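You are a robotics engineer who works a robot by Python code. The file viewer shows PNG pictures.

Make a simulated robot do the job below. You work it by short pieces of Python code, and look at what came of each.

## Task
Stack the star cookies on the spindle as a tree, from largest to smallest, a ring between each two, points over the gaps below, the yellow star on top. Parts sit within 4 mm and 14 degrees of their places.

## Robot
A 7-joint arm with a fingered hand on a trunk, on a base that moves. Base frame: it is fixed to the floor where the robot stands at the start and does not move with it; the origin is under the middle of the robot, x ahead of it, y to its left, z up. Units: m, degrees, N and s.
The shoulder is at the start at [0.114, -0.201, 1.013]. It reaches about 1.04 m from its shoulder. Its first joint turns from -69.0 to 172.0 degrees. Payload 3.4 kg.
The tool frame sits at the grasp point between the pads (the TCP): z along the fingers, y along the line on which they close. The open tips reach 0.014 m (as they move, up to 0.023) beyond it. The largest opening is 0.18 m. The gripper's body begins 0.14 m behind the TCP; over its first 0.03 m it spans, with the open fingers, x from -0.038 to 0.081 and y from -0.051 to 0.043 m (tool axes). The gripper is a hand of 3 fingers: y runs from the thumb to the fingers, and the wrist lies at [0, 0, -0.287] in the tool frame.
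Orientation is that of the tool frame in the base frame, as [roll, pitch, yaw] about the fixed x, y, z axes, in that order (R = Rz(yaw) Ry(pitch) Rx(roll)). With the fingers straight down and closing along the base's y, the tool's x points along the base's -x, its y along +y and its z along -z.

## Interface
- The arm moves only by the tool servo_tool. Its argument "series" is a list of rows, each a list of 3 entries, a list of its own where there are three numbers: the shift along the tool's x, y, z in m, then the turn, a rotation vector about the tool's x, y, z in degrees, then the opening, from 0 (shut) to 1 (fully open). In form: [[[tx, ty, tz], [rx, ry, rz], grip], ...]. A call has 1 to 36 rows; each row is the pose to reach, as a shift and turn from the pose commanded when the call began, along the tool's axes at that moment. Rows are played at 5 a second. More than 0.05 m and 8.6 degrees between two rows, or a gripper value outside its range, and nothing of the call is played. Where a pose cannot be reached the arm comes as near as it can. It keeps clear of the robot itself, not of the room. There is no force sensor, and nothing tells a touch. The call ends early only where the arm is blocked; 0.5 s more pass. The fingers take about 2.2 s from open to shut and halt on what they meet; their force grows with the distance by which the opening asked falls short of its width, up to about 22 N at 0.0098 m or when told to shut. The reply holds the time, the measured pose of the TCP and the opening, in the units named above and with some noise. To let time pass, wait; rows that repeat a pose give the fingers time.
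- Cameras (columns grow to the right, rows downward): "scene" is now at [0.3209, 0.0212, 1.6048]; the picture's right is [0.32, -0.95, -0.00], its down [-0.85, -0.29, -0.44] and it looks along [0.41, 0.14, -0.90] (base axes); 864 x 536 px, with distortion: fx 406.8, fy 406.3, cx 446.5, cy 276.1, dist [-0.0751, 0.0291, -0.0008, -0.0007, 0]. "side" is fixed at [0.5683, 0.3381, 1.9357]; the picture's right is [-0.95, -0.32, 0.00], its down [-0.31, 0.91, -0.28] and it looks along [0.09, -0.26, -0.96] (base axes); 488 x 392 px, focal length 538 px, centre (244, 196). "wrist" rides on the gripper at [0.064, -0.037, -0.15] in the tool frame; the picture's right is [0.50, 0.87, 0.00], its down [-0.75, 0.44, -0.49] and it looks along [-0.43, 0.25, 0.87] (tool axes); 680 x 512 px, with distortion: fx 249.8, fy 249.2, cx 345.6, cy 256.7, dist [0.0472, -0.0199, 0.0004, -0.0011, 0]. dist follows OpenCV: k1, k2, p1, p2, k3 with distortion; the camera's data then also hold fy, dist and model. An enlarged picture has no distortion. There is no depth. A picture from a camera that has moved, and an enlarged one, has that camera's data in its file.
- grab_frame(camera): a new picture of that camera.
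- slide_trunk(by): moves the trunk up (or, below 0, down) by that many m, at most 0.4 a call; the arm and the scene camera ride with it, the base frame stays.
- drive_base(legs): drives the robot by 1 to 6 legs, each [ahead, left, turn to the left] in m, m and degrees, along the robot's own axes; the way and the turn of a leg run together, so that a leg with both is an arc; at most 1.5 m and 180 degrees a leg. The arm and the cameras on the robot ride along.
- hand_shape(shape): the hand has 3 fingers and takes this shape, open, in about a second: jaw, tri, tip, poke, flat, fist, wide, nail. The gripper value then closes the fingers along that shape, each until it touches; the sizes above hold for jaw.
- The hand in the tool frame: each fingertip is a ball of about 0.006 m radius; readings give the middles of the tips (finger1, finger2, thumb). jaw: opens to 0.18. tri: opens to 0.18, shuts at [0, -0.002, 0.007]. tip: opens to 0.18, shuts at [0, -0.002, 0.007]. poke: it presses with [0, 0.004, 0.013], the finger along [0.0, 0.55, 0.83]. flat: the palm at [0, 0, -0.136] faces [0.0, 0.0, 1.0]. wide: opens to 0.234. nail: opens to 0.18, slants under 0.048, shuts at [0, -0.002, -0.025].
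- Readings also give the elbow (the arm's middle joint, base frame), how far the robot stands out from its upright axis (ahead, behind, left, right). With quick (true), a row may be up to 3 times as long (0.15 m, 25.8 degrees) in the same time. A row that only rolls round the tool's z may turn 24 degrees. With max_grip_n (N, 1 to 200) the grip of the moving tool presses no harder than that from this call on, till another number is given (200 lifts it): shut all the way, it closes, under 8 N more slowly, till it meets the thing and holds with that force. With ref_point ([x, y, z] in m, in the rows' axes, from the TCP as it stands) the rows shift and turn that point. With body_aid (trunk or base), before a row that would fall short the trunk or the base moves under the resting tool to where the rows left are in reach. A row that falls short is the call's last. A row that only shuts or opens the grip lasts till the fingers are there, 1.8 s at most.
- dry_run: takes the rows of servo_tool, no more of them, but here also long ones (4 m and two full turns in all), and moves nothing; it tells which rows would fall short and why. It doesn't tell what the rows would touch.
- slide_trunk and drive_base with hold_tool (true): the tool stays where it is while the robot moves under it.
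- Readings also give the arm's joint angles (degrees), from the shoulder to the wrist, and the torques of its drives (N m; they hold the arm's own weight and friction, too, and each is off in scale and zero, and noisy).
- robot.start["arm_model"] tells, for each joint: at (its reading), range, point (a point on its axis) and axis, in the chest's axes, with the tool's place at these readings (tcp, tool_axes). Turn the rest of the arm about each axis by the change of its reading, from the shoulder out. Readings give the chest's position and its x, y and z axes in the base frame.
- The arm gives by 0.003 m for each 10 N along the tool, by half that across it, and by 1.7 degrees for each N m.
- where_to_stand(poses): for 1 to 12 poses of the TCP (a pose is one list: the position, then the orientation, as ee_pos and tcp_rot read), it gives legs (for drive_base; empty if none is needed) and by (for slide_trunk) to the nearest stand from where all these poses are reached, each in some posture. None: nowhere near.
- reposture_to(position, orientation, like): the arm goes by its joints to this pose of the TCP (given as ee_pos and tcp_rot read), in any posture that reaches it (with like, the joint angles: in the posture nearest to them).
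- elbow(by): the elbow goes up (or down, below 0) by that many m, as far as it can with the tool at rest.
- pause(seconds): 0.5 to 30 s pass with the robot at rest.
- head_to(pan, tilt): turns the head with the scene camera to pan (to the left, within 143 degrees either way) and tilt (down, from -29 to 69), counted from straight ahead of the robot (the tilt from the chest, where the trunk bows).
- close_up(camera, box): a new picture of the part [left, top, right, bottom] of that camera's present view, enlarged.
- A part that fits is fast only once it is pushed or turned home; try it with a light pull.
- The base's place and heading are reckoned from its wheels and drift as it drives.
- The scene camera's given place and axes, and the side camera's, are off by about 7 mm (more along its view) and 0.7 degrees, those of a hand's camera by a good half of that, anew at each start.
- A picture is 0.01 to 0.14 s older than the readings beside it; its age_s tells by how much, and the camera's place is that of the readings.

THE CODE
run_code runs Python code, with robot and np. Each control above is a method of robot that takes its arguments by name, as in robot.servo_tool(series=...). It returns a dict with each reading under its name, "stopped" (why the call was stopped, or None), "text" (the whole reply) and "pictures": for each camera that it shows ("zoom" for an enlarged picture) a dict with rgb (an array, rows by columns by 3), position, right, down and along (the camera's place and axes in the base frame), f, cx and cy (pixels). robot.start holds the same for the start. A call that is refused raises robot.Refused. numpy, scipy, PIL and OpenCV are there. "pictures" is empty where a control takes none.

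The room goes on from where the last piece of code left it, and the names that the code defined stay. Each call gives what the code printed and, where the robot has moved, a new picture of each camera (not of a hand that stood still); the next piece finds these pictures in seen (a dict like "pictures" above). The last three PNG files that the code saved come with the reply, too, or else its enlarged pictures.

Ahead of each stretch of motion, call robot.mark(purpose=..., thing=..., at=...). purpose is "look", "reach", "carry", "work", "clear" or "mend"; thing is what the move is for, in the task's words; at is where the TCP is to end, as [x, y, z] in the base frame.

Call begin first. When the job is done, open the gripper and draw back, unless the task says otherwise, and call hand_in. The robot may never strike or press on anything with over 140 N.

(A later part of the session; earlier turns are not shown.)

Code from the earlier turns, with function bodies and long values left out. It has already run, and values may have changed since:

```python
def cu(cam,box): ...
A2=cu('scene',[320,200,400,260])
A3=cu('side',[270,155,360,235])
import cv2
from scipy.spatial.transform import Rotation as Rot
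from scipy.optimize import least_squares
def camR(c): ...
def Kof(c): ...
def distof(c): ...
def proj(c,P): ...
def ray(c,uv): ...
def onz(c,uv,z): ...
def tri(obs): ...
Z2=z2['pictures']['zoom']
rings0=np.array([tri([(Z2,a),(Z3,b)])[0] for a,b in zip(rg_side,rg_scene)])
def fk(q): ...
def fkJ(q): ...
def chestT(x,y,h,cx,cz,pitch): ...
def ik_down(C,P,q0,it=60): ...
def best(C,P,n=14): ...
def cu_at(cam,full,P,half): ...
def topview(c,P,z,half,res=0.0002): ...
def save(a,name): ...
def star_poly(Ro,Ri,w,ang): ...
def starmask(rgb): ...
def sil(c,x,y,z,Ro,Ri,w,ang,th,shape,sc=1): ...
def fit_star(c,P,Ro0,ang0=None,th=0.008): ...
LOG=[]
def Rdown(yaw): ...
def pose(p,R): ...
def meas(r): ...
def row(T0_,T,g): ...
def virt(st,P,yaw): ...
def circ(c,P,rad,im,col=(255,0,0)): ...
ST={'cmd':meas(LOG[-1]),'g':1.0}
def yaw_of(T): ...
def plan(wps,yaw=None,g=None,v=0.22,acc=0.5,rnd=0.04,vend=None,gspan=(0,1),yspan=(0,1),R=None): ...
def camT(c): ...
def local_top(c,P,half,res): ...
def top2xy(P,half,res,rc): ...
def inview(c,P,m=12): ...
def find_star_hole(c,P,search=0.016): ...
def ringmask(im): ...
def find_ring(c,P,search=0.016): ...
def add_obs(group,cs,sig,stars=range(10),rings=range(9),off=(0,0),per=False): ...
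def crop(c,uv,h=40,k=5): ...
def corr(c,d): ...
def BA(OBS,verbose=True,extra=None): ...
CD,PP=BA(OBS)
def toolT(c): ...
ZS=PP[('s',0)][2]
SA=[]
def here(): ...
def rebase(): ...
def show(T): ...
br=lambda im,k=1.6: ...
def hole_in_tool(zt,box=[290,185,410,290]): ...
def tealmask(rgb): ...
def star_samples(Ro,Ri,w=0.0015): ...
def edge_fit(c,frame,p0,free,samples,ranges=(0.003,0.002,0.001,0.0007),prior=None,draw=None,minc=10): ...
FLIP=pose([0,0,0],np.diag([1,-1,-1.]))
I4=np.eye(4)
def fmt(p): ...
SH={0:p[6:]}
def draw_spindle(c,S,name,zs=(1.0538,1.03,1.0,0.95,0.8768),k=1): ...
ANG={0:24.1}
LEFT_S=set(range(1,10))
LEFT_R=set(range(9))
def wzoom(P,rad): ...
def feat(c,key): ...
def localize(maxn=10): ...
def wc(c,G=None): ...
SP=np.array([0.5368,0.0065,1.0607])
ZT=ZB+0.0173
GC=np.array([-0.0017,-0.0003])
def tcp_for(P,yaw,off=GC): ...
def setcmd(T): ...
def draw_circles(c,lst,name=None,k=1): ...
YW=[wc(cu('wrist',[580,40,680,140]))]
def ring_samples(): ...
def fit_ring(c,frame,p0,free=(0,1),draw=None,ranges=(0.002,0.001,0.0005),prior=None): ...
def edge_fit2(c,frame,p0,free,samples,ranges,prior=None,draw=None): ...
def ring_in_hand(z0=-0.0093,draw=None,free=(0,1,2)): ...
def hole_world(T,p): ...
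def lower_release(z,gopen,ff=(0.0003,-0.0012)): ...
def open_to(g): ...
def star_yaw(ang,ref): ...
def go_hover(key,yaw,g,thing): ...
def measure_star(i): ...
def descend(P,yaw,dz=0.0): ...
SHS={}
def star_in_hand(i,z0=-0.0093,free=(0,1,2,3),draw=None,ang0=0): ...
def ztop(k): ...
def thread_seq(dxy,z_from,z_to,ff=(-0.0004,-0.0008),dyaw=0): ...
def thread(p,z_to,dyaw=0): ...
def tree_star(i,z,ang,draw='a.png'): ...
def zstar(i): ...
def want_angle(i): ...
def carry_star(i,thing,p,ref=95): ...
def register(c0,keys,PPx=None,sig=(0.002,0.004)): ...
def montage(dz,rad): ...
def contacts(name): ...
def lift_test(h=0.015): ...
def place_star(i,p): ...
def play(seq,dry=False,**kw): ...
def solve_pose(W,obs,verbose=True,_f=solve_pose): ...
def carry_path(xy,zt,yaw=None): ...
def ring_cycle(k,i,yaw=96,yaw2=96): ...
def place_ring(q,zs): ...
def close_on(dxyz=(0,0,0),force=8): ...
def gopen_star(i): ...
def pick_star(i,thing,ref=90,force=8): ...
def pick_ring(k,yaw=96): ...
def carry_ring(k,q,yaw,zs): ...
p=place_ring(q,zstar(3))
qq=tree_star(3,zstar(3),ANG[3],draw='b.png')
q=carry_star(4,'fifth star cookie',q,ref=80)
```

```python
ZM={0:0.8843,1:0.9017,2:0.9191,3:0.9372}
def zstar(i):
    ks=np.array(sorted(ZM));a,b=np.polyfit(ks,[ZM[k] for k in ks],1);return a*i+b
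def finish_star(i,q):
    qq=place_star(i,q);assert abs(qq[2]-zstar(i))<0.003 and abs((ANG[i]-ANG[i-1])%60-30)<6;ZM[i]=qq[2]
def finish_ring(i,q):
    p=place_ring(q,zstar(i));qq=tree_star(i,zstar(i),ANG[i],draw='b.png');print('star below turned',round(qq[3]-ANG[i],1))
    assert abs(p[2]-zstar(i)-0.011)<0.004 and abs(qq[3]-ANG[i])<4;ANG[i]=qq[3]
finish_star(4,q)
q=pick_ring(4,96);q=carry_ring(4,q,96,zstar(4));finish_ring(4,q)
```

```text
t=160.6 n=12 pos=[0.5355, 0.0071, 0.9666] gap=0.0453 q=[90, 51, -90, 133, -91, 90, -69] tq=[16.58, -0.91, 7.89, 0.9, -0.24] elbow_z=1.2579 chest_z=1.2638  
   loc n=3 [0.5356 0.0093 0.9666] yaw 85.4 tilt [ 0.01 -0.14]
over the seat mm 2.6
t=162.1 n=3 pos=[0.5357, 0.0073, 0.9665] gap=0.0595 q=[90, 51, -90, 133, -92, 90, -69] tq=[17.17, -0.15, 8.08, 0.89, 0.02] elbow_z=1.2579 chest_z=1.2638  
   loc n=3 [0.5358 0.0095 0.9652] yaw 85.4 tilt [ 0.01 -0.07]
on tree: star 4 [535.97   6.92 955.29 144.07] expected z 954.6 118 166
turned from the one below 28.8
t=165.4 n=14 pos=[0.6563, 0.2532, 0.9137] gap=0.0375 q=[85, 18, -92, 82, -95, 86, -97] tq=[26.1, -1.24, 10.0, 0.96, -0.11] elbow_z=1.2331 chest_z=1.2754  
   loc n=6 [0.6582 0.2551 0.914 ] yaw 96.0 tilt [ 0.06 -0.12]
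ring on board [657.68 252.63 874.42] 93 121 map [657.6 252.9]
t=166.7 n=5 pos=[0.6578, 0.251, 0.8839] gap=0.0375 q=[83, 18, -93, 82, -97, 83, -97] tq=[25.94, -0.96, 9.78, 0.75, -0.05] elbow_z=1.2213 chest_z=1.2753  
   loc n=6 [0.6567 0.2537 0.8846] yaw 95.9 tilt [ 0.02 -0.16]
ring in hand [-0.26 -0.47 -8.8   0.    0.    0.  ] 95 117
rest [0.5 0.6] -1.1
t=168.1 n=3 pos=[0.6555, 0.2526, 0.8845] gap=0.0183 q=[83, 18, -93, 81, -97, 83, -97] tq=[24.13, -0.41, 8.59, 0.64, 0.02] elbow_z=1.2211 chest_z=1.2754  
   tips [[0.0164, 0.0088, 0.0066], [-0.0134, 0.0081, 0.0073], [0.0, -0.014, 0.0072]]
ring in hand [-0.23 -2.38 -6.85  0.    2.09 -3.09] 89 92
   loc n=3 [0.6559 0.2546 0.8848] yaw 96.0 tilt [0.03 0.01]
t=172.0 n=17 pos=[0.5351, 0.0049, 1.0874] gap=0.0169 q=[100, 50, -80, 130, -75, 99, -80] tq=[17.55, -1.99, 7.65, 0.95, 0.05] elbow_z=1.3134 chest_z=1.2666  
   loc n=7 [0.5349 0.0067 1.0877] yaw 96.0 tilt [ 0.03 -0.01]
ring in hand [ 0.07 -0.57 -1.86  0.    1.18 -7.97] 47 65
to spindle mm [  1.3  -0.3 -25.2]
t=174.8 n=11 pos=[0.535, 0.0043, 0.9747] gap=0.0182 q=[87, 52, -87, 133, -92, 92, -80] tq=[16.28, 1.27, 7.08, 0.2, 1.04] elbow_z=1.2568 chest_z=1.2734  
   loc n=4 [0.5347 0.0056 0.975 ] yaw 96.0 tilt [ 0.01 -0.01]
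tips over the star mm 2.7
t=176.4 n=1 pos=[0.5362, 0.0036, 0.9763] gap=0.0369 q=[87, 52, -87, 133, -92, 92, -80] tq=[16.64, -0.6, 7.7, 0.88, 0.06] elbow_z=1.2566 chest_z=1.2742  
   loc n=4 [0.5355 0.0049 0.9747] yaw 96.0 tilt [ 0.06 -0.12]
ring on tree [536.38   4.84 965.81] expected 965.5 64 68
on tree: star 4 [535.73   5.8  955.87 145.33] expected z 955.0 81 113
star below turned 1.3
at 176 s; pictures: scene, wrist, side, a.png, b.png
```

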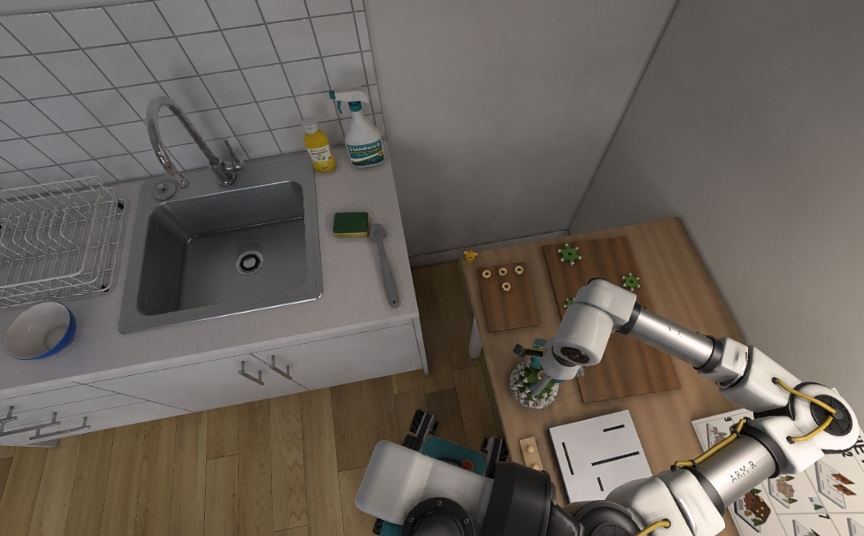

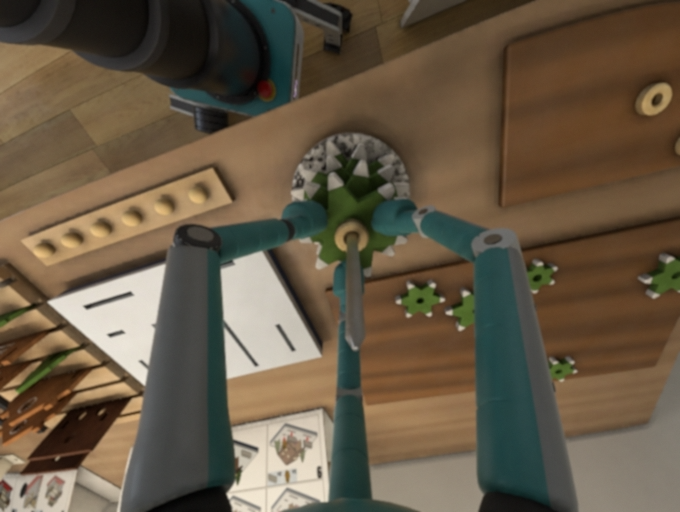

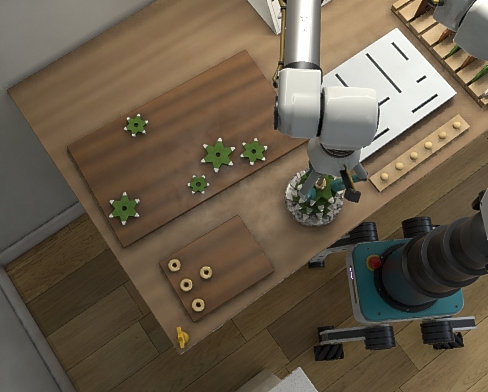

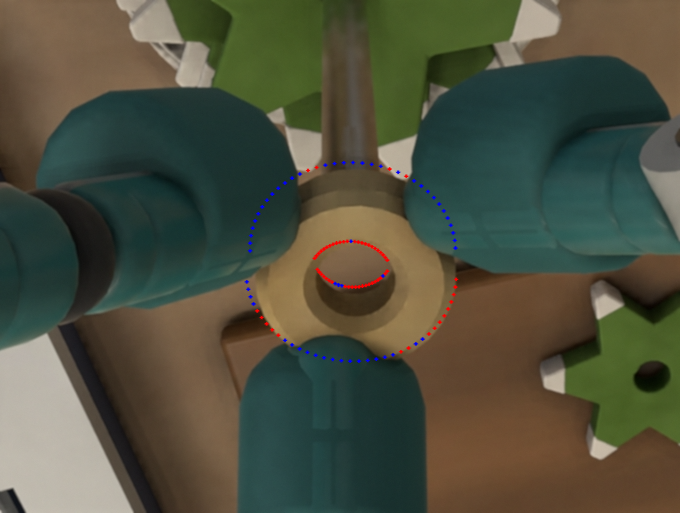

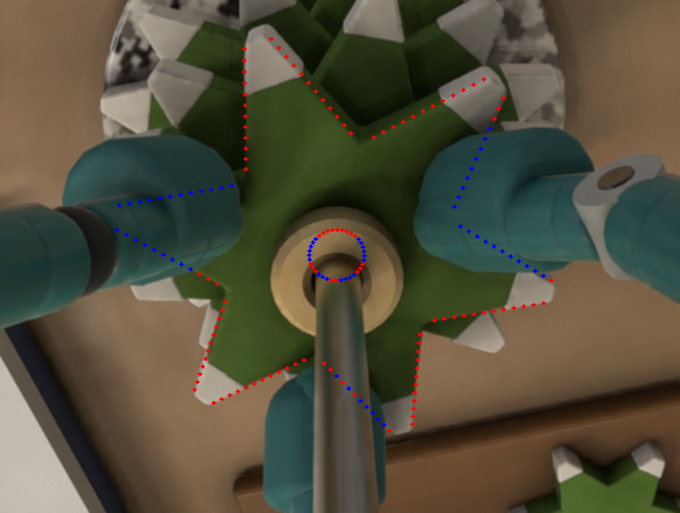

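```python
a=wc(wzoom(SP-[0,0,0.02],0.012));draw_spindle(a,SP,'a.png',zs=(1.0547,1.03,1.0))
D=seen['side'];c=cu('side',[270,155,360,235])
def ortho_shift(c1,c2,P,half,mask=None):
    A=cv2.cvtColor(topview(c1,P,P[2],half,0.0002),cv2.COLOR_RGB2GRAY).astype(np.float32);B=cv2.cvtColor(topview(c2,P,P[2],half,0.0002),cv2.COLOR_RGB2GRAY).astype(np.float32);return A,B
A,B=ortho_shift(corr(A3,CD['D0']),corr(c,CD['D0']),np.r_[SP[:2],0.8766],0.075)
save(np.hstack([A,B,np.clip(128+(A-B)*0.7,0,255)])[::2,::2],'b.png')
```

```text
at 176 s; pictures: a.png, b.png
```

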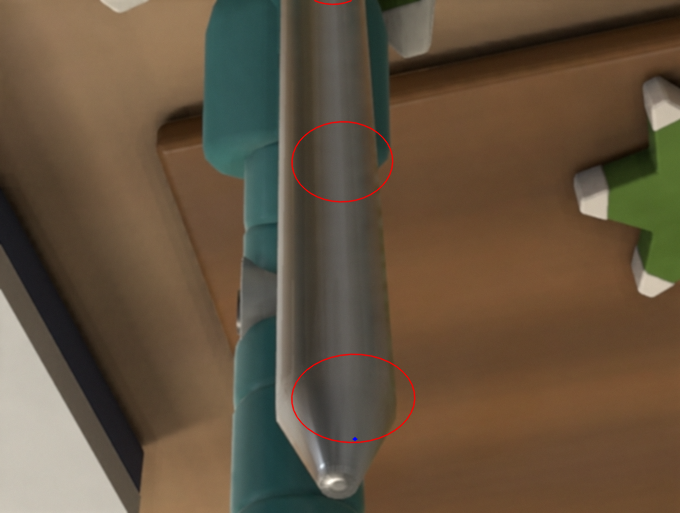

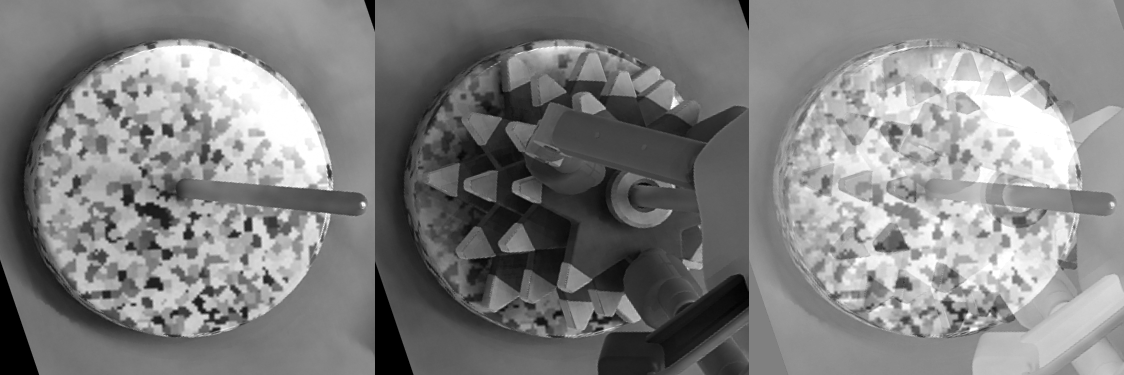

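```python
def base_shift(c,verbose=True):
    P=np.array([0.5368,0.0065,0.8766]);res=0.0002;half=0.075
    A=cv2.cvtColor(topview(corr(A3,CD['D0']),P,P[2],half,res),cv2.COLOR_RGB2GRAY).astype(np.float32);B=cv2.cvtColor(topview(corr(c,CD['D0']),P,P[2],half,res),cv2.COLOR_RGB2GRAY).astype(np.float32)
    hp=lambda X:cv2.GaussianBlur(np.log(X+10),(0,0),1.5)-cv2.GaussianBlur(np.log(X+10),(0,0),10)
    A,B=hp(A),hp(B);out=[];n=A.shape[0]
    for a_ in range(0,360,12):
      for rr in (0.044,0.052):
        u=np.array([np.cos(np.radians(a_)),np.sin(np.radians(a_))])*rr;r0,c0=int(n/2-u[0]/res),int(n/2-u[1]/res);h=26;s=30
        M=cv2.matchTemplate(B[r0-h-s:r0+h+s,c0-h-s:c0+h+s],A[r0-h:r0+h,c0-h:c0+h],cv2.TM_CCOEFF_NORMED);k=np.unravel_index(M.argmax(),M.shape)
        if M.max()>0.72: out.append([*u,-(k[0]-s)*res,-(k[1]-s)*res,M.max()])
    out=np.array(out)
    f=least_squares(lambda x:np.r_[out[:,2]-x[0]+x[2]*out[:,1],out[:,3]-x[1]-x[2]*out[:,0]]*1e3,[0,0,0],loss='cauchy',f_scale=0.3)
    if verbose: print('base: n',len(out),'shift mm',np.round(f.x[:2]*1e3,2),'turn',round(np.degrees(f.x[2]),2))
    return f.x
print(base_shift(c))
```

```text
base: n 11 shift mm [-0.21 -2.12] turn 1.33
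[-0.0002 -0.0021  0.0231]
at 176 s; pictures: none, as the robot has not moved
```

```python
BASE={'turn':0.0}
def update_base(own=None):
    try: x=base_shift(cu('side',[270,155,360,235]))
    except Exception as e: print('base not seen',e);return
    new=np.array([0.5368,0.0065])+x[:2];dt=np.degrees(x[2])-BASE['turn']
    if np.linalg.norm(new-SP[:2])<0.004 and abs(dt)<4:
        SP[:2]=new;BASE['turn']+=dt
        for k in ANG:
            if k!=own: ANG[k]+=dt
update_base(own=4);print(SP,ANG)
def ring_in_hand(z0=-0.0093,draw=None,free=(0,1,2)):
    a=cu('wrist',[293,195,407,281]);c=corr(a,CD['w']);held=4 in free
    if held: z0=-0.0074
    pr=(lambda q:np.array([(q[2]-z0)/0.0003*0.12,q[4]/6*0.12,q[5]/6*0.12])) if held else (lambda q:np.array([(q[2]-z0)/0.002*0.3]))
    best_=None
    for x0 in ([GC,(-0.0005,-0.0005),(-0.0015,-0.002)] if held else [GC]):
        p,n,m=fit_ring(c,toolT(a)@FLIP,[*x0,z0,0,2 if held else 0,-2 if held else 0],[0,1,4,5] if held else free,ranges=(0.002,0.0012,0.0008,0.0005),prior=pr)
        if best_ is None or n>best_[1]: best_=(p,n,m)
    p,n,m=best_
    if draw: fit_ring(c,toolT(a)@FLIP,p,[0],ranges=(0.0005,),draw=draw)
    print('ring in hand',fmt(p),n,m)
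    if held: p=p.copy();p[:2]+=(Rot.from_euler('ZYX',[0,p[5],p[4]],degrees=True).apply([0,0,-0.004]))[:2]
    return p,n
q=pick_star(5,'sixth star cookie',ref=95,force=7)
q=carry_star(5,'sixth star cookie',q,ref=105)
```

```text
base: n 11 shift mm [-0.25 -2.09] turn 1.29
[0.5365 0.0044 1.0607] {0: np.float64(25.390496266304016), 1: np.float64(57.38268436888295), 2: np.float64(87.31681263747463), 3: np.float64(116.53659859460711), 4: np.float64(145.33202604135965)}
t=179.5 n=14 pos=[0.7508, -0.0169, 0.9141] gap=0.0576 q=[80, 56, -86, 100, -97, 86, -125] tq=[20.22, 1.67, 10.18, 0.78, -0.06] elbow_z=1.2335 chest_z=1.2758  
   loc n=5 [ 0.7516 -0.0167  0.9145] yaw 102.7 tilt [-0.12  0.03]
star 5 [753.98 -17.31 874.42  42.69   0.     0.    39.26  19.79] 145 166
shape diff mm [ 0.07 -0.02]
t=180.9 n=6 pos=[0.7542, -0.0169, 0.8846] gap=0.0576 q=[78, 56, -87, 98, -99, 83, -126] tq=[18.77, 2.12, 9.04, 0.56, -0.1] elbow_z=1.2226 chest_z=1.2758  
   loc n=3 [ 0.754  -0.0154  0.8841] yaw 102.7 tilt [ 0.01 -0.01]
star in hand [-1.98  0.48 -9.85  0.    0.    0.  ] 152 180
rest [-0.7 -0.4] -1.4
t=182.6 n=3 pos=[0.7552, -0.0155, 0.8835] gap=0.0412 q=[78, 56, -87, 98, -99, 83, -126] tq=[17.2, 1.86, 8.02, 0.81, 0.17] elbow_z=1.2226 chest_z=1.2769  
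   tips [[0.0219, 0.0143, 0.0072], [-0.0227, 0.0147, 0.0071], [-0.0002, -0.0247, 0.0064]]
star in hand [-1.88 -0.65 -8.47 -0.67 -0.03 -0.29] 108 122
t=184.2 n=6 pos=[0.7535, -0.0155, 0.8955] gap=0.0408 q=[78, 56, -86, 98, -98, 84, -126] tq=[21.27, 1.07, 10.38, 0.96, 0.11] elbow_z=1.2249 chest_z=1.276  
star in hand [-1.86 -0.06 -8.64 -0.47  0.02 -0.43] 105 122
   loc n=2 [ 0.7543 -0.0155  0.8947] yaw 102.7 tilt [-0.2   0.04]
place yaw 115.83456206116136
t=187.7 n=16 pos=[0.5367, 0.0061, 1.0921] gap=0.0411 q=[98, 50, -78, 130, -76, 100, -99] tq=[16.89, -1.86, 7.86, 0.91, -0.09] elbow_z=1.3109 chest_z=1.2746  
   loc n=6 [0.5368 0.0073 1.0928] yaw 115.5 tilt [0.25 0.07]
star in hand [ -2.78   0.01 -10.62  -0.33  -0.82  -0.06] 89 122
to spindle mm [ -1.5  -0.4 -21.4] angle 55.2 want 55.4
at 188 s; pictures: scene, wrist, side, b.png, a.png
```

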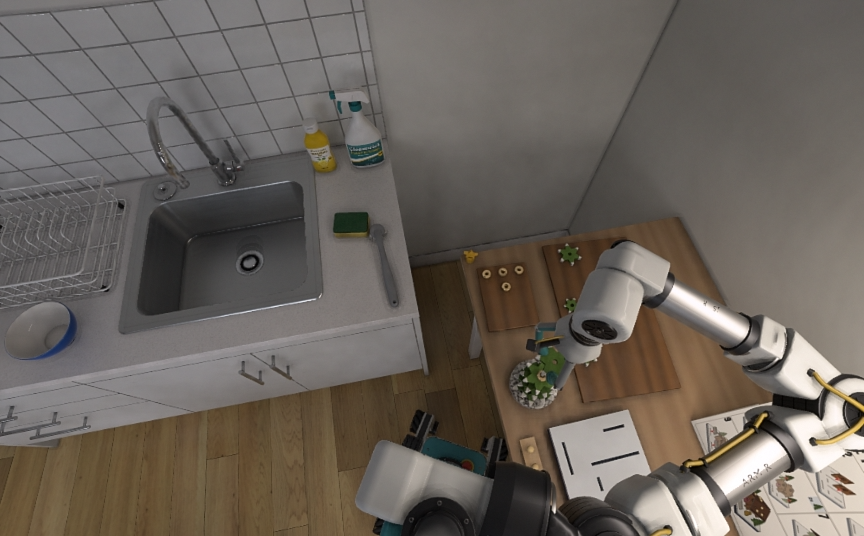

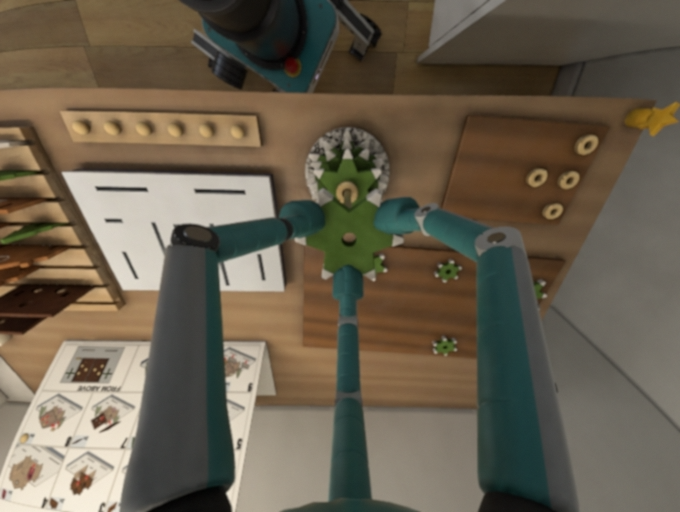

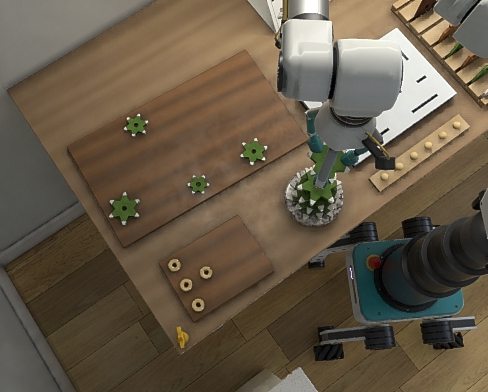

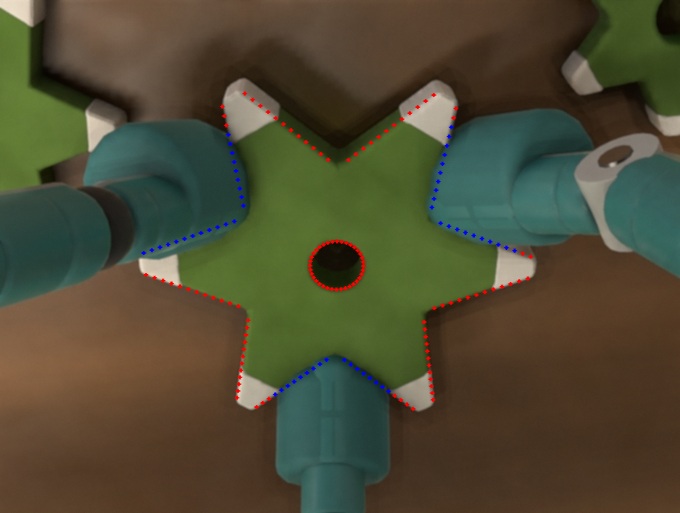

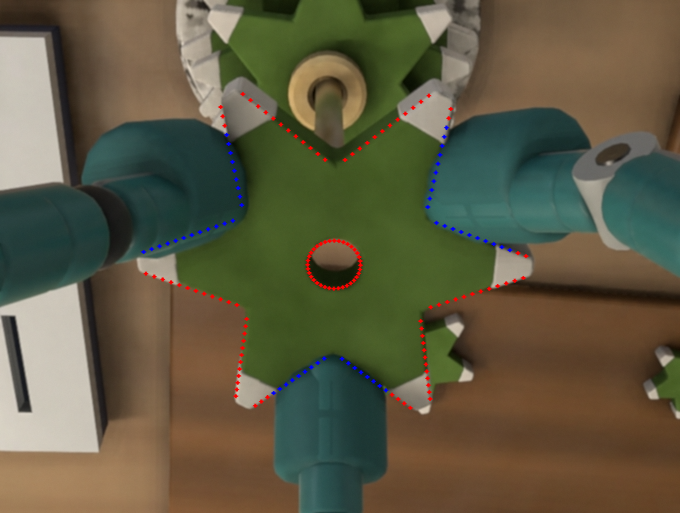

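```python
def pick_ring(k,yaw=96):
    P=PP[('r',k)];T=go_hover(('r',k),yaw,0.2,'ring')
    p,n,m=fit_ring(wc(wzoom(P,0.02)),I4,[P[0],P[1],ZS,0,0,0],(0,1));print('ring on board',fmt(p)[:3],n,m,'map',np.round(P[:2]*1e3,1))
    assert n>60 and np.linalg.norm(p[:2]-P[:2])<0.003
    T=descend(p,yaw,0.0004)
    q,n=ring_in_hand(z0=ZS+0.0008-T[2,3])
    dz=-(0.6*(T[2,3]-ZT)+0.4*(-q[2]-0.0085))+0.0002;dxy=tcp_for(p,yaw)-T[:2,3];print('rest',np.round(dxy*1e3,1),round(dz*1e3,1))
    assert abs(dz)<0.005 and np.linalg.norm(dxy)<0.004
    d=np.r_[dxy if np.linalg.norm(dxy)>0.0015 else [0,0],dz if dz<-0.0006 else 0]
    r=close_on(d,6);print('   tips',r['fingertips']);q,n=ring_in_hand(z0=-0.007,free=(0,1,2,4,5),draw='b.png')
    assert 0.016<r['finger_gap']<0.0265 and n>35 and abs(q[4])<12 and abs(q[5])<12
    return q
finish_star(5,q);update_base(own=5)
q=pick_ring(3,96);q=carry_ring(3,q,96,zstar(5))
```

```text
t=190.4 n=12 pos=[0.5352, 0.0059, 0.9849] gap=0.0409 q=[87, 52, -85, 133, -91, 93, -100] tq=[15.98, -0.96, 7.52, 1.32, -0.13] elbow_z=1.2568 chest_z=1.2761  
   loc n=6 [0.5347 0.0059 0.9846] yaw 115.6 tilt [0.17 0.07]
over the seat mm 2.5
t=192.1 n=3 pos=[0.5349, 0.0055, 0.9828] gap=0.0554 q=[86, 52, -85, 133, -92, 93, -100] tq=[17.09, 0.29, 8.13, 0.86, 0.0] elbow_z=1.2563 chest_z=1.2761  
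   loc n=6 [0.5338 0.0062 0.9825] yaw 115.6 tilt [0.09 0.08]
on tree: star 5 [535.77   3.84 972.71 175.32] expected z 972.8 127 167
turned from the one below 30.0
base: n 13 shift mm [-0.27 -2.1 ] turn 1.26
t=195.6 n=14 pos=[0.6955, 0.2224, 0.9138] gap=0.035 q=[83, 22, -89, 81, -97, 87, -102] tq=[26.05, -0.65, 10.05, 0.84, -0.1] elbow_z=1.2269 chest_z=1.276  
   loc n=5 [0.6953 0.2252 0.9143] yaw 95.9 tilt [-0.1   0.06]
ring on board [693.57 223.92 874.42] 88 119 map [693.6 223.8]
t=197.0 n=5 pos=[0.693, 0.2249, 0.8847] gap=0.0349 q=[81, 22, -90, 80, -99, 84, -103] tq=[25.53, -0.63, 9.44, 0.76, -0.11] elbow_z=1.2121 chest_z=1.276  
   loc n=5 [0.6931 0.226  0.885 ] yaw 95.9 tilt [-0.09  0.06]
ring in hand [-1.43  0.24 -9.1   0.    0.    0.  ] 96 118
rest [ 0.  -0.5] -0.8
t=198.4 n=3 pos=[0.6924, 0.2247, 0.8843] gap=0.0197 q=[81, 22, -90, 80, -99, 84, -102] tq=[23.7, -1.02, 8.65, 0.96, -0.18] elbow_z=1.2128 chest_z=1.276  
   tips [[0.0142, 0.0083, 0.0068], [-0.015, 0.0083, 0.0074], [0.0001, -0.014, 0.0076]]
ring in hand [-1.22 -1.17 -7.4   0.    2.93 -2.68] 89 93
   loc n=4 [0.6935 0.2262 0.8842] yaw 95.9 tilt [0.07 0.07]
t=202.2 n=17 pos=[0.5334, 0.003, 1.09] gap=0.0002 q=[95, 50, -77, 131, -77, 101, -79] tq=[17.3, -1.25, 8.15, 0.91, 0.1] elbow_z=1.3057 chest_z=1.2785  
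   loc n=7 [0.5343 0.005  1.0888] yaw 95.9 tilt [-0.02  0.18]
Traceback (most recent call last):
  File "code45", line 16, in fit_ring
    return edge_fit2(c,frame,p0,list(free),lambda:(S,N),ranges,prior,draw)
  File "code45", line 34, in edge_fit2
    f=least_squares(res,p[free]/sc[free],loss='cauchy',f_scale=max(0.12,rg*150));p[free]=f.x*sc[free]
  File "code45", line 32, in res
    q=p.copy();q[free]=x*sc[free];S,N=model(q);a=proj(c,S[ok]);n=proj(c,S[ok]+N[ok]*0.001)-a
                                                 ~~~~^^^^^^^^^
  File "code3", line 17, in proj
    return uv.reshape(-1,2)
           ^^^^^^^^^^
AttributeError: 'NoneType' object has no attribute 'reshape'
at 202 s; pictures: scene, wrist, side, a.png, b.png
```

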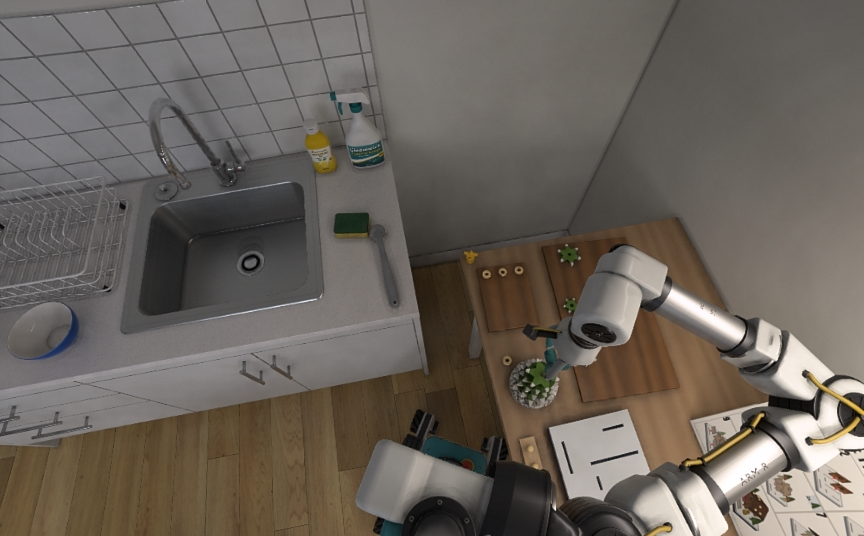

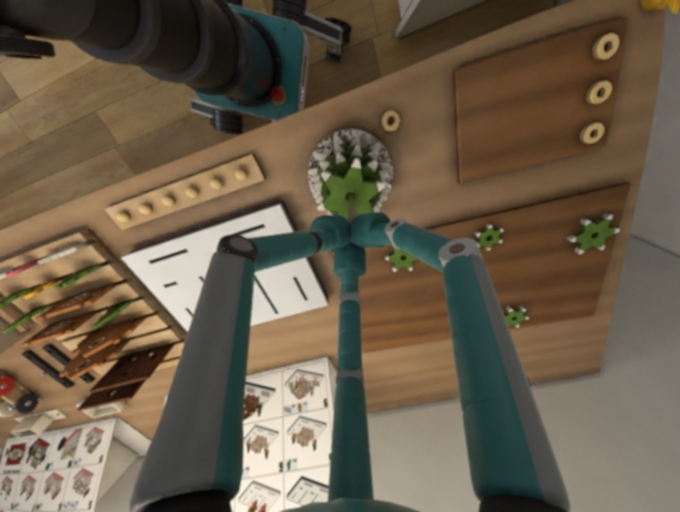

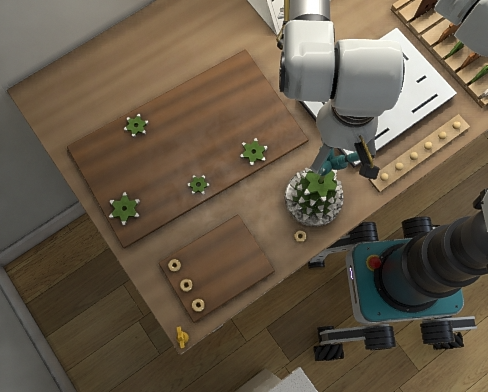

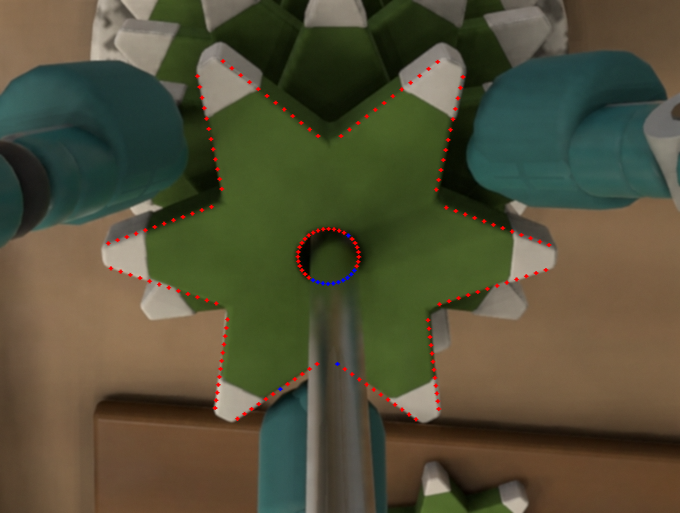

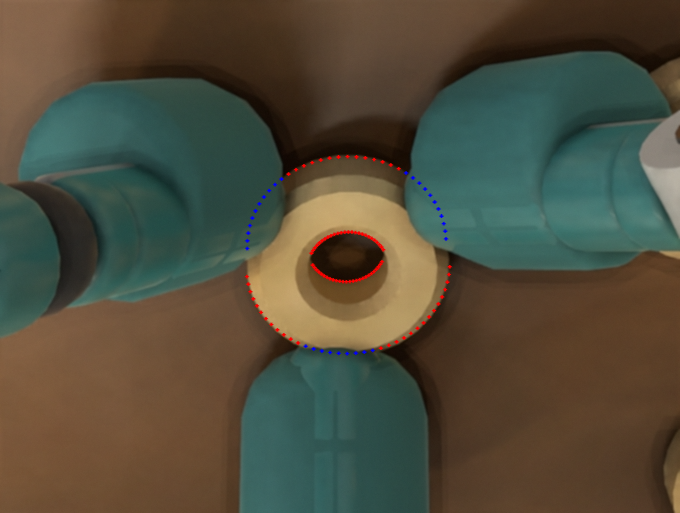

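```python
T=localize();update_base()
D=seen['side'];cs=corr(cu('side',[262,200,343,265]),CD['D0']);cw=wc(cu('wrist',[335,80,449,166]))
ps=[]
for c,uv in ((cs,proj(cs,onz(corr(D,CD['D0']),[(300.5,236)],0.865))[0]),(cw,proj(cw,onz(wc(ST['W']),[(391,120)],0.865))[0])):
    P=onz(c,[uv],0.865)[0];p,n,m=fit_ring(c,I4,[P[0],P[1],0.867,0,0,0],(0,1),ranges=(0.003,0.002,0.001,0.0005));print(fmt(p),n,m);ps.append((c,proj(c,p[:3]-[0,0,0.004])[0]))
Pm,e=tri(ps);print('ring middle',Pm,e,'dist to spindle',np.linalg.norm(Pm[:2]-SP[:2]),'azimuth of tree',np.degrees(np.arctan2(*(SP[:2]-Pm[:2])[::-1])))
# same measure on a ring that lies on the board, for the height
cs2=corr(cu_at('side',D,rings0[1],40),CD['D0']);cw2=wc(wzoom(PP[('r',1)],0.02));ps2=[]
for c in (cs2,cw2):
    p,n,m=fit_ring(c,I4,[*PP[('r',1)][:2],ZS,0,0,0],(0,1));ps2.append((c,proj(c,p[:3]-[0,0,0.004])[0]))
print('board ring middle',tri(ps2))
print('table corner',tri([(corr(A2,CD['S0']),(263,290)),(corr(Z2,CD['D0']),(160,377))]),tri([(corr(A2,CD['S0']),(263,290)),(YW[0],(450,34))]))
qq=tree_star(5,zstar(5),ANG[5],draw='b.png');print(ANG[5])
save(cs['rgb'],'a.png');save(cw['rgb'],'b.png')
```

```text
loc n=7 [0.5343 0.005  1.0888] yaw 95.9 tilt [-0.02  0.18]
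base: n 12 shift mm [-0.23 -2.11] turn 1.33
[538.65  92.13 867.     0.     0.     0.  ] 68 80
[538.66  91.52 867.     0.     0.     0.  ] 75 110
ring middle [0.5387 0.0917 0.8614] [np.float64(0.00014196488073911777), np.float64(0.00014196488073927875)] dist to spindle 0.0873378636523128 azimuth of tree -91.41950683799212
board ring middle (array([0.7221, 0.2591, 0.871 ]), [np.float64(7.438526112356106e-05), np.float64(7.438526112333533e-05)])
table corner (array([0.6884, 0.3848, 0.8576]), [np.float64(0.0006024116908366099), np.float64(0.0006024116908365867)]) (array([0.6901, 0.3861, 0.8546]), [np.float64(0.00033533449827615613), np.float64(0.00033533449827604045)])
on tree: star 5 [535.65   4.12 972.98 175.15] expected z 972.7 99 126
175.39553432538355
at 202 s; pictures: a.png, b.png
```

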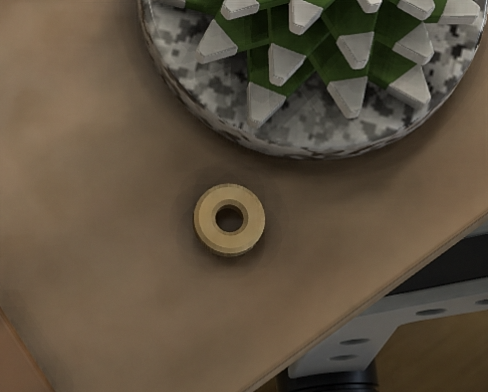

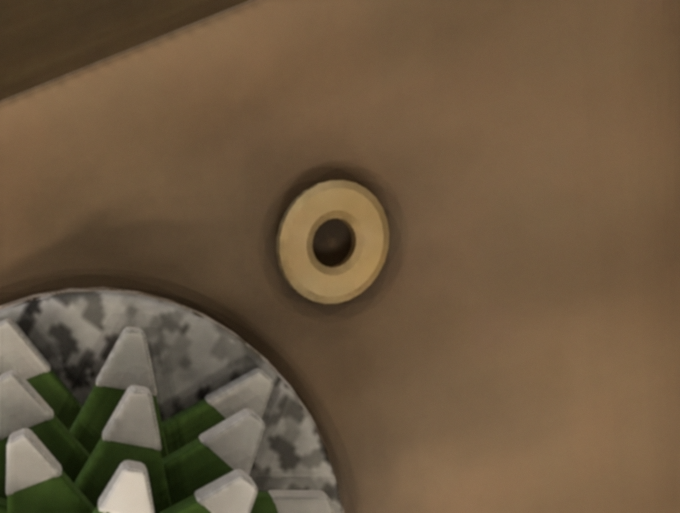

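```python
PP[('r',3)]=np.array([0.5387,0.0917,0.8701-0.01])
P=PP[('r',0)];xy=tcp_for(P,96)
robot.mark(purpose='reach',thing='ring',at=[float(xy[0]),float(xy[1]),float(ZT-0.032)])
r=robot.hand_shape(shape='nail');LOG.append(r);ST['g']=1.0;print(r['finger_gap'],r['fingertips'],r['ee_pos'],r['stopped'])
setcmd(ST['T'])
r=play(plan([[0.66,0.13,1.085],[xy[0]-0.01,xy[1]-0.01,1.0],[*xy,ZT+0.02]],yaw=96,g=0.19,rnd=0.08,gspan=(0.0,0.85),acc=0.35));print(r['fingertips'])
T=localize()
a=cu('wrist',[230,170,470,350]);b=cu_at('scene',robot.grab_frame(camera='scene')['pictures']['scene'],T[:3,3]+[0,0,0.03],45);save(br(a['rgb'],1.3),'a.png');save(br(b['rgb'],1.3),'b.png')
```

```text
0.1796 [[0.0795, 0.0469, 0.0076], [-0.0805, 0.0472, 0.0094], [-0.0004, -0.0934, 0.0077]] [0.5334, 0.0031, 1.0901] None
t=206.4 n=14 pos=[0.7592, 0.2317, 0.9057] gap=0.0337 q=[81, 20, -87, 68, -98, 86, -114] tq=[27.82, -0.35, 9.25, 0.76, -0.08] elbow_z=1.2244 chest_z=1.2836  
[[0.0204, 0.0118, -0.0245], [-0.0218, 0.0122, -0.0252], [0.001, -0.0227, -0.0239]]
   loc n=5 [0.7603 0.2327 0.9055] yaw 95.8 tilt [-0.2  -0.03]
at 206 s; pictures: scene, wrist, side, a.png, b.png
```

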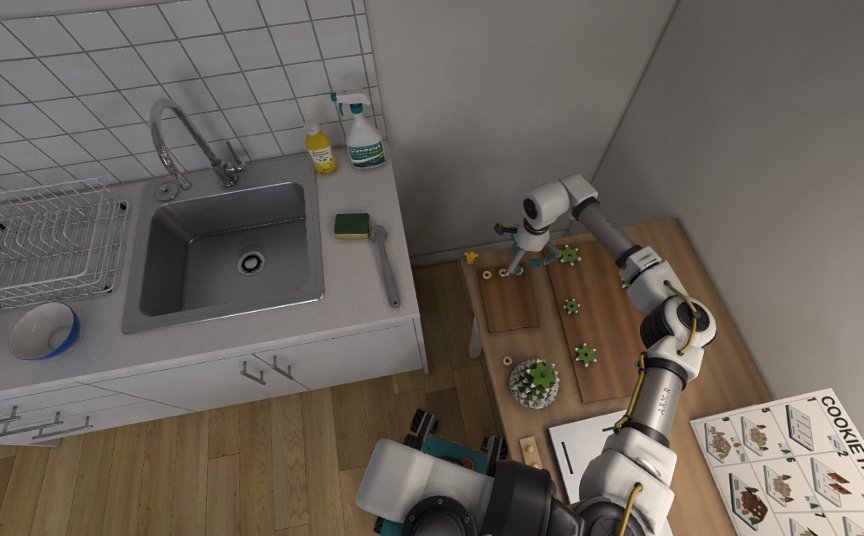

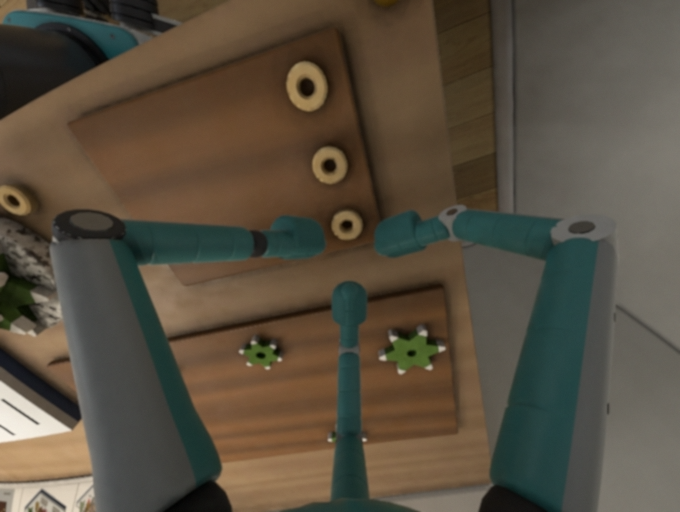

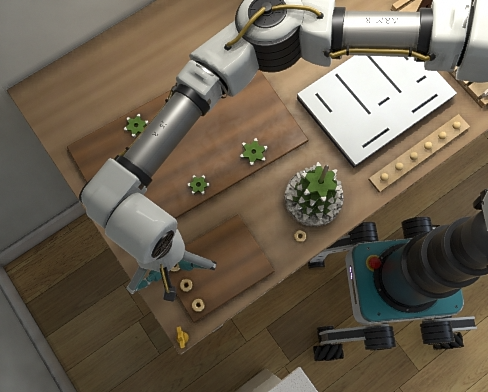

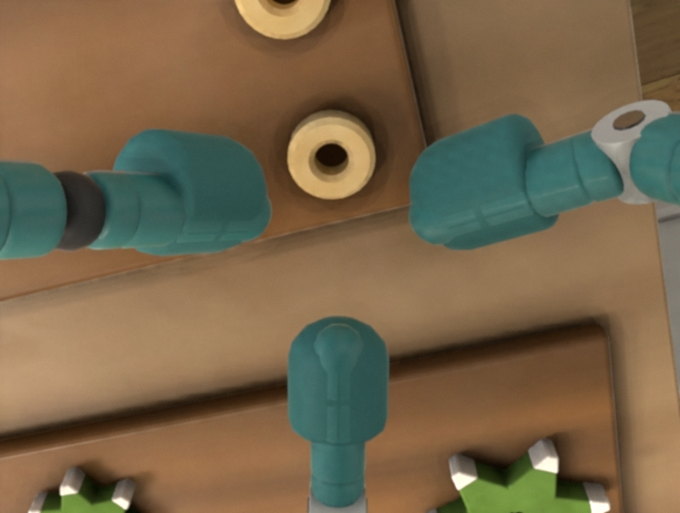

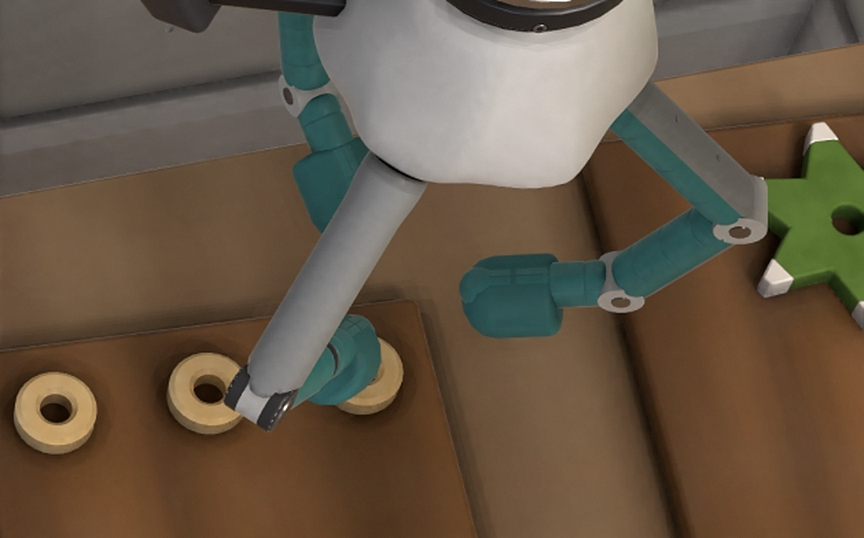

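```python
p,n,m=fit_ring(wc(wzoom(P,0.02)),I4,[P[0],P[1],ZS,0,0,0],(0,1));print('ring on board',fmt(p)[:3],n,m)
setcmd(ST['T']);xy=tcp_for(p,96,np.array([-0.0012,-0.0003]))
r=play(plan([[*xy,0.885],[*xy,0.860]],v=0.06,acc=0.1,rnd=0.008));print(r['fingertips']);T=localize()
a=cu('wrist',[270,190,430,310]);b=cu_at('scene',robot.grab_frame(camera='scene')['pictures']['scene'],P,36);save(br(a['rgb'],1.3),'a.png');save(br(b['rgb'],1.3),'b.png')
```

```text
ring on board [758.44 230.52 874.42] 89 122
t=208.1 n=7 pos=[0.7561, 0.2291, 0.8593] gap=0.0337 q=[78, 20, -88, 66, -100, 83, -114] tq=[27.44, -0.58, 9.22, 0.77, -0.1] elbow_z=1.1995 chest_z=1.2836  
[[0.0204, 0.0118, -0.0245], [-0.0218, 0.0122, -0.0252], [0.001, -0.0227, -0.0239]]
   loc n=4 [0.7574 0.2303 0.8591] yaw 95.9 tilt [-0.07  0.08]
at 208 s; pictures: scene, wrist, side, a.png, b.png
```

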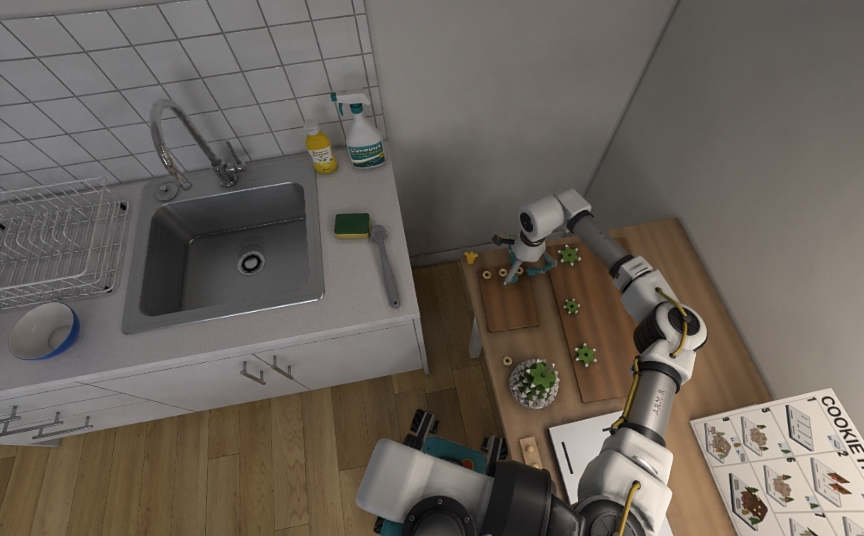

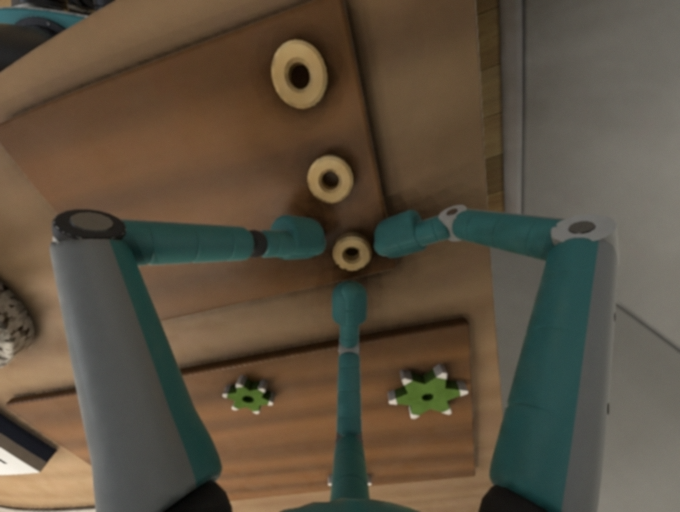

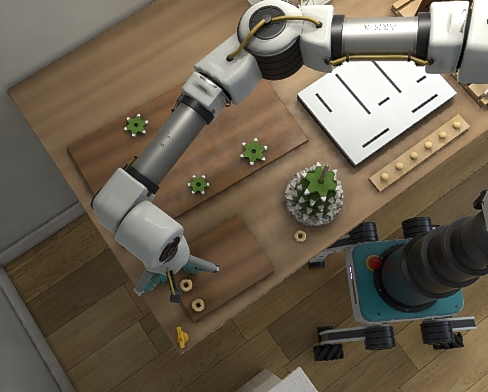

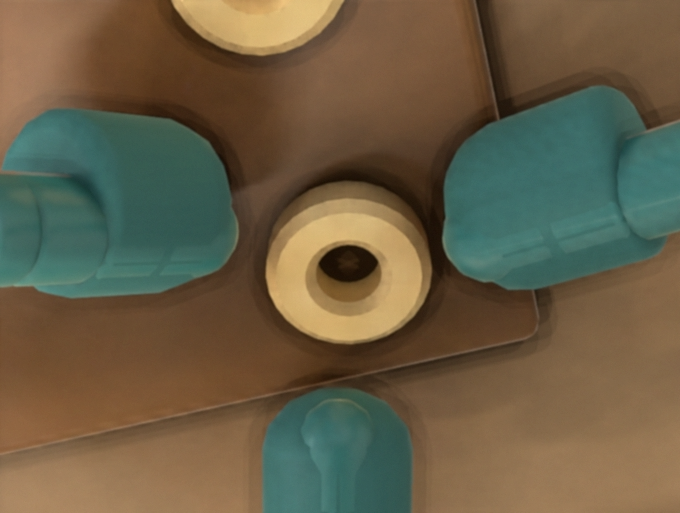

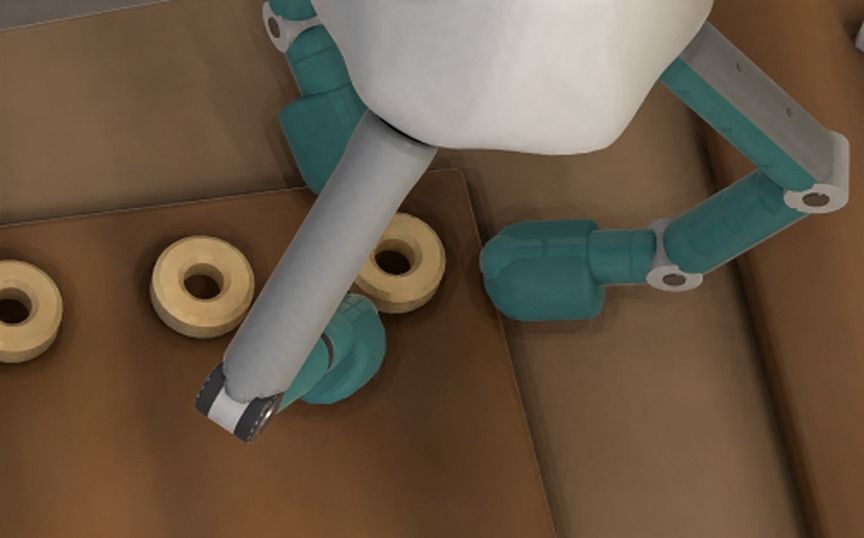

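```python
print(xy-T[:2,3]);setcmd(T)
r=play(plan([[*xy,0.856],[*xy,0.8512]],v=0.02,acc=0.06,rnd=0.002));print(r['fingertips']);T=localize()
a=cu('wrist',[270,195,430,315]);b=cu_at('scene',robot.grab_frame(camera='scene')['pictures']['scene'],P,36);save(br(a['rgb'],1.3),'a.png');save(br(b['rgb'],1.3),'b.png')
```

```text
[0.0006 0.0014]
t=209.2 n=4 pos=[0.7553, 0.2314, 0.8524] gap=0.0342 q=[78, 19, -88, 66, -101, 82, -114] tq=[26.68, -1.49, 8.9, 0.87, -0.23] elbow_z=1.1967 chest_z=1.2837  
[[0.0204, 0.0118, -0.0245], [-0.0218, 0.0122, -0.0252], [0.001, -0.0227, -0.0239]]
   loc n=3 [0.757  0.2317 0.8517] yaw 95.9 tilt [-0.12  0.06]
at 209 s; pictures: scene, wrist, side, a.png, b.png
```

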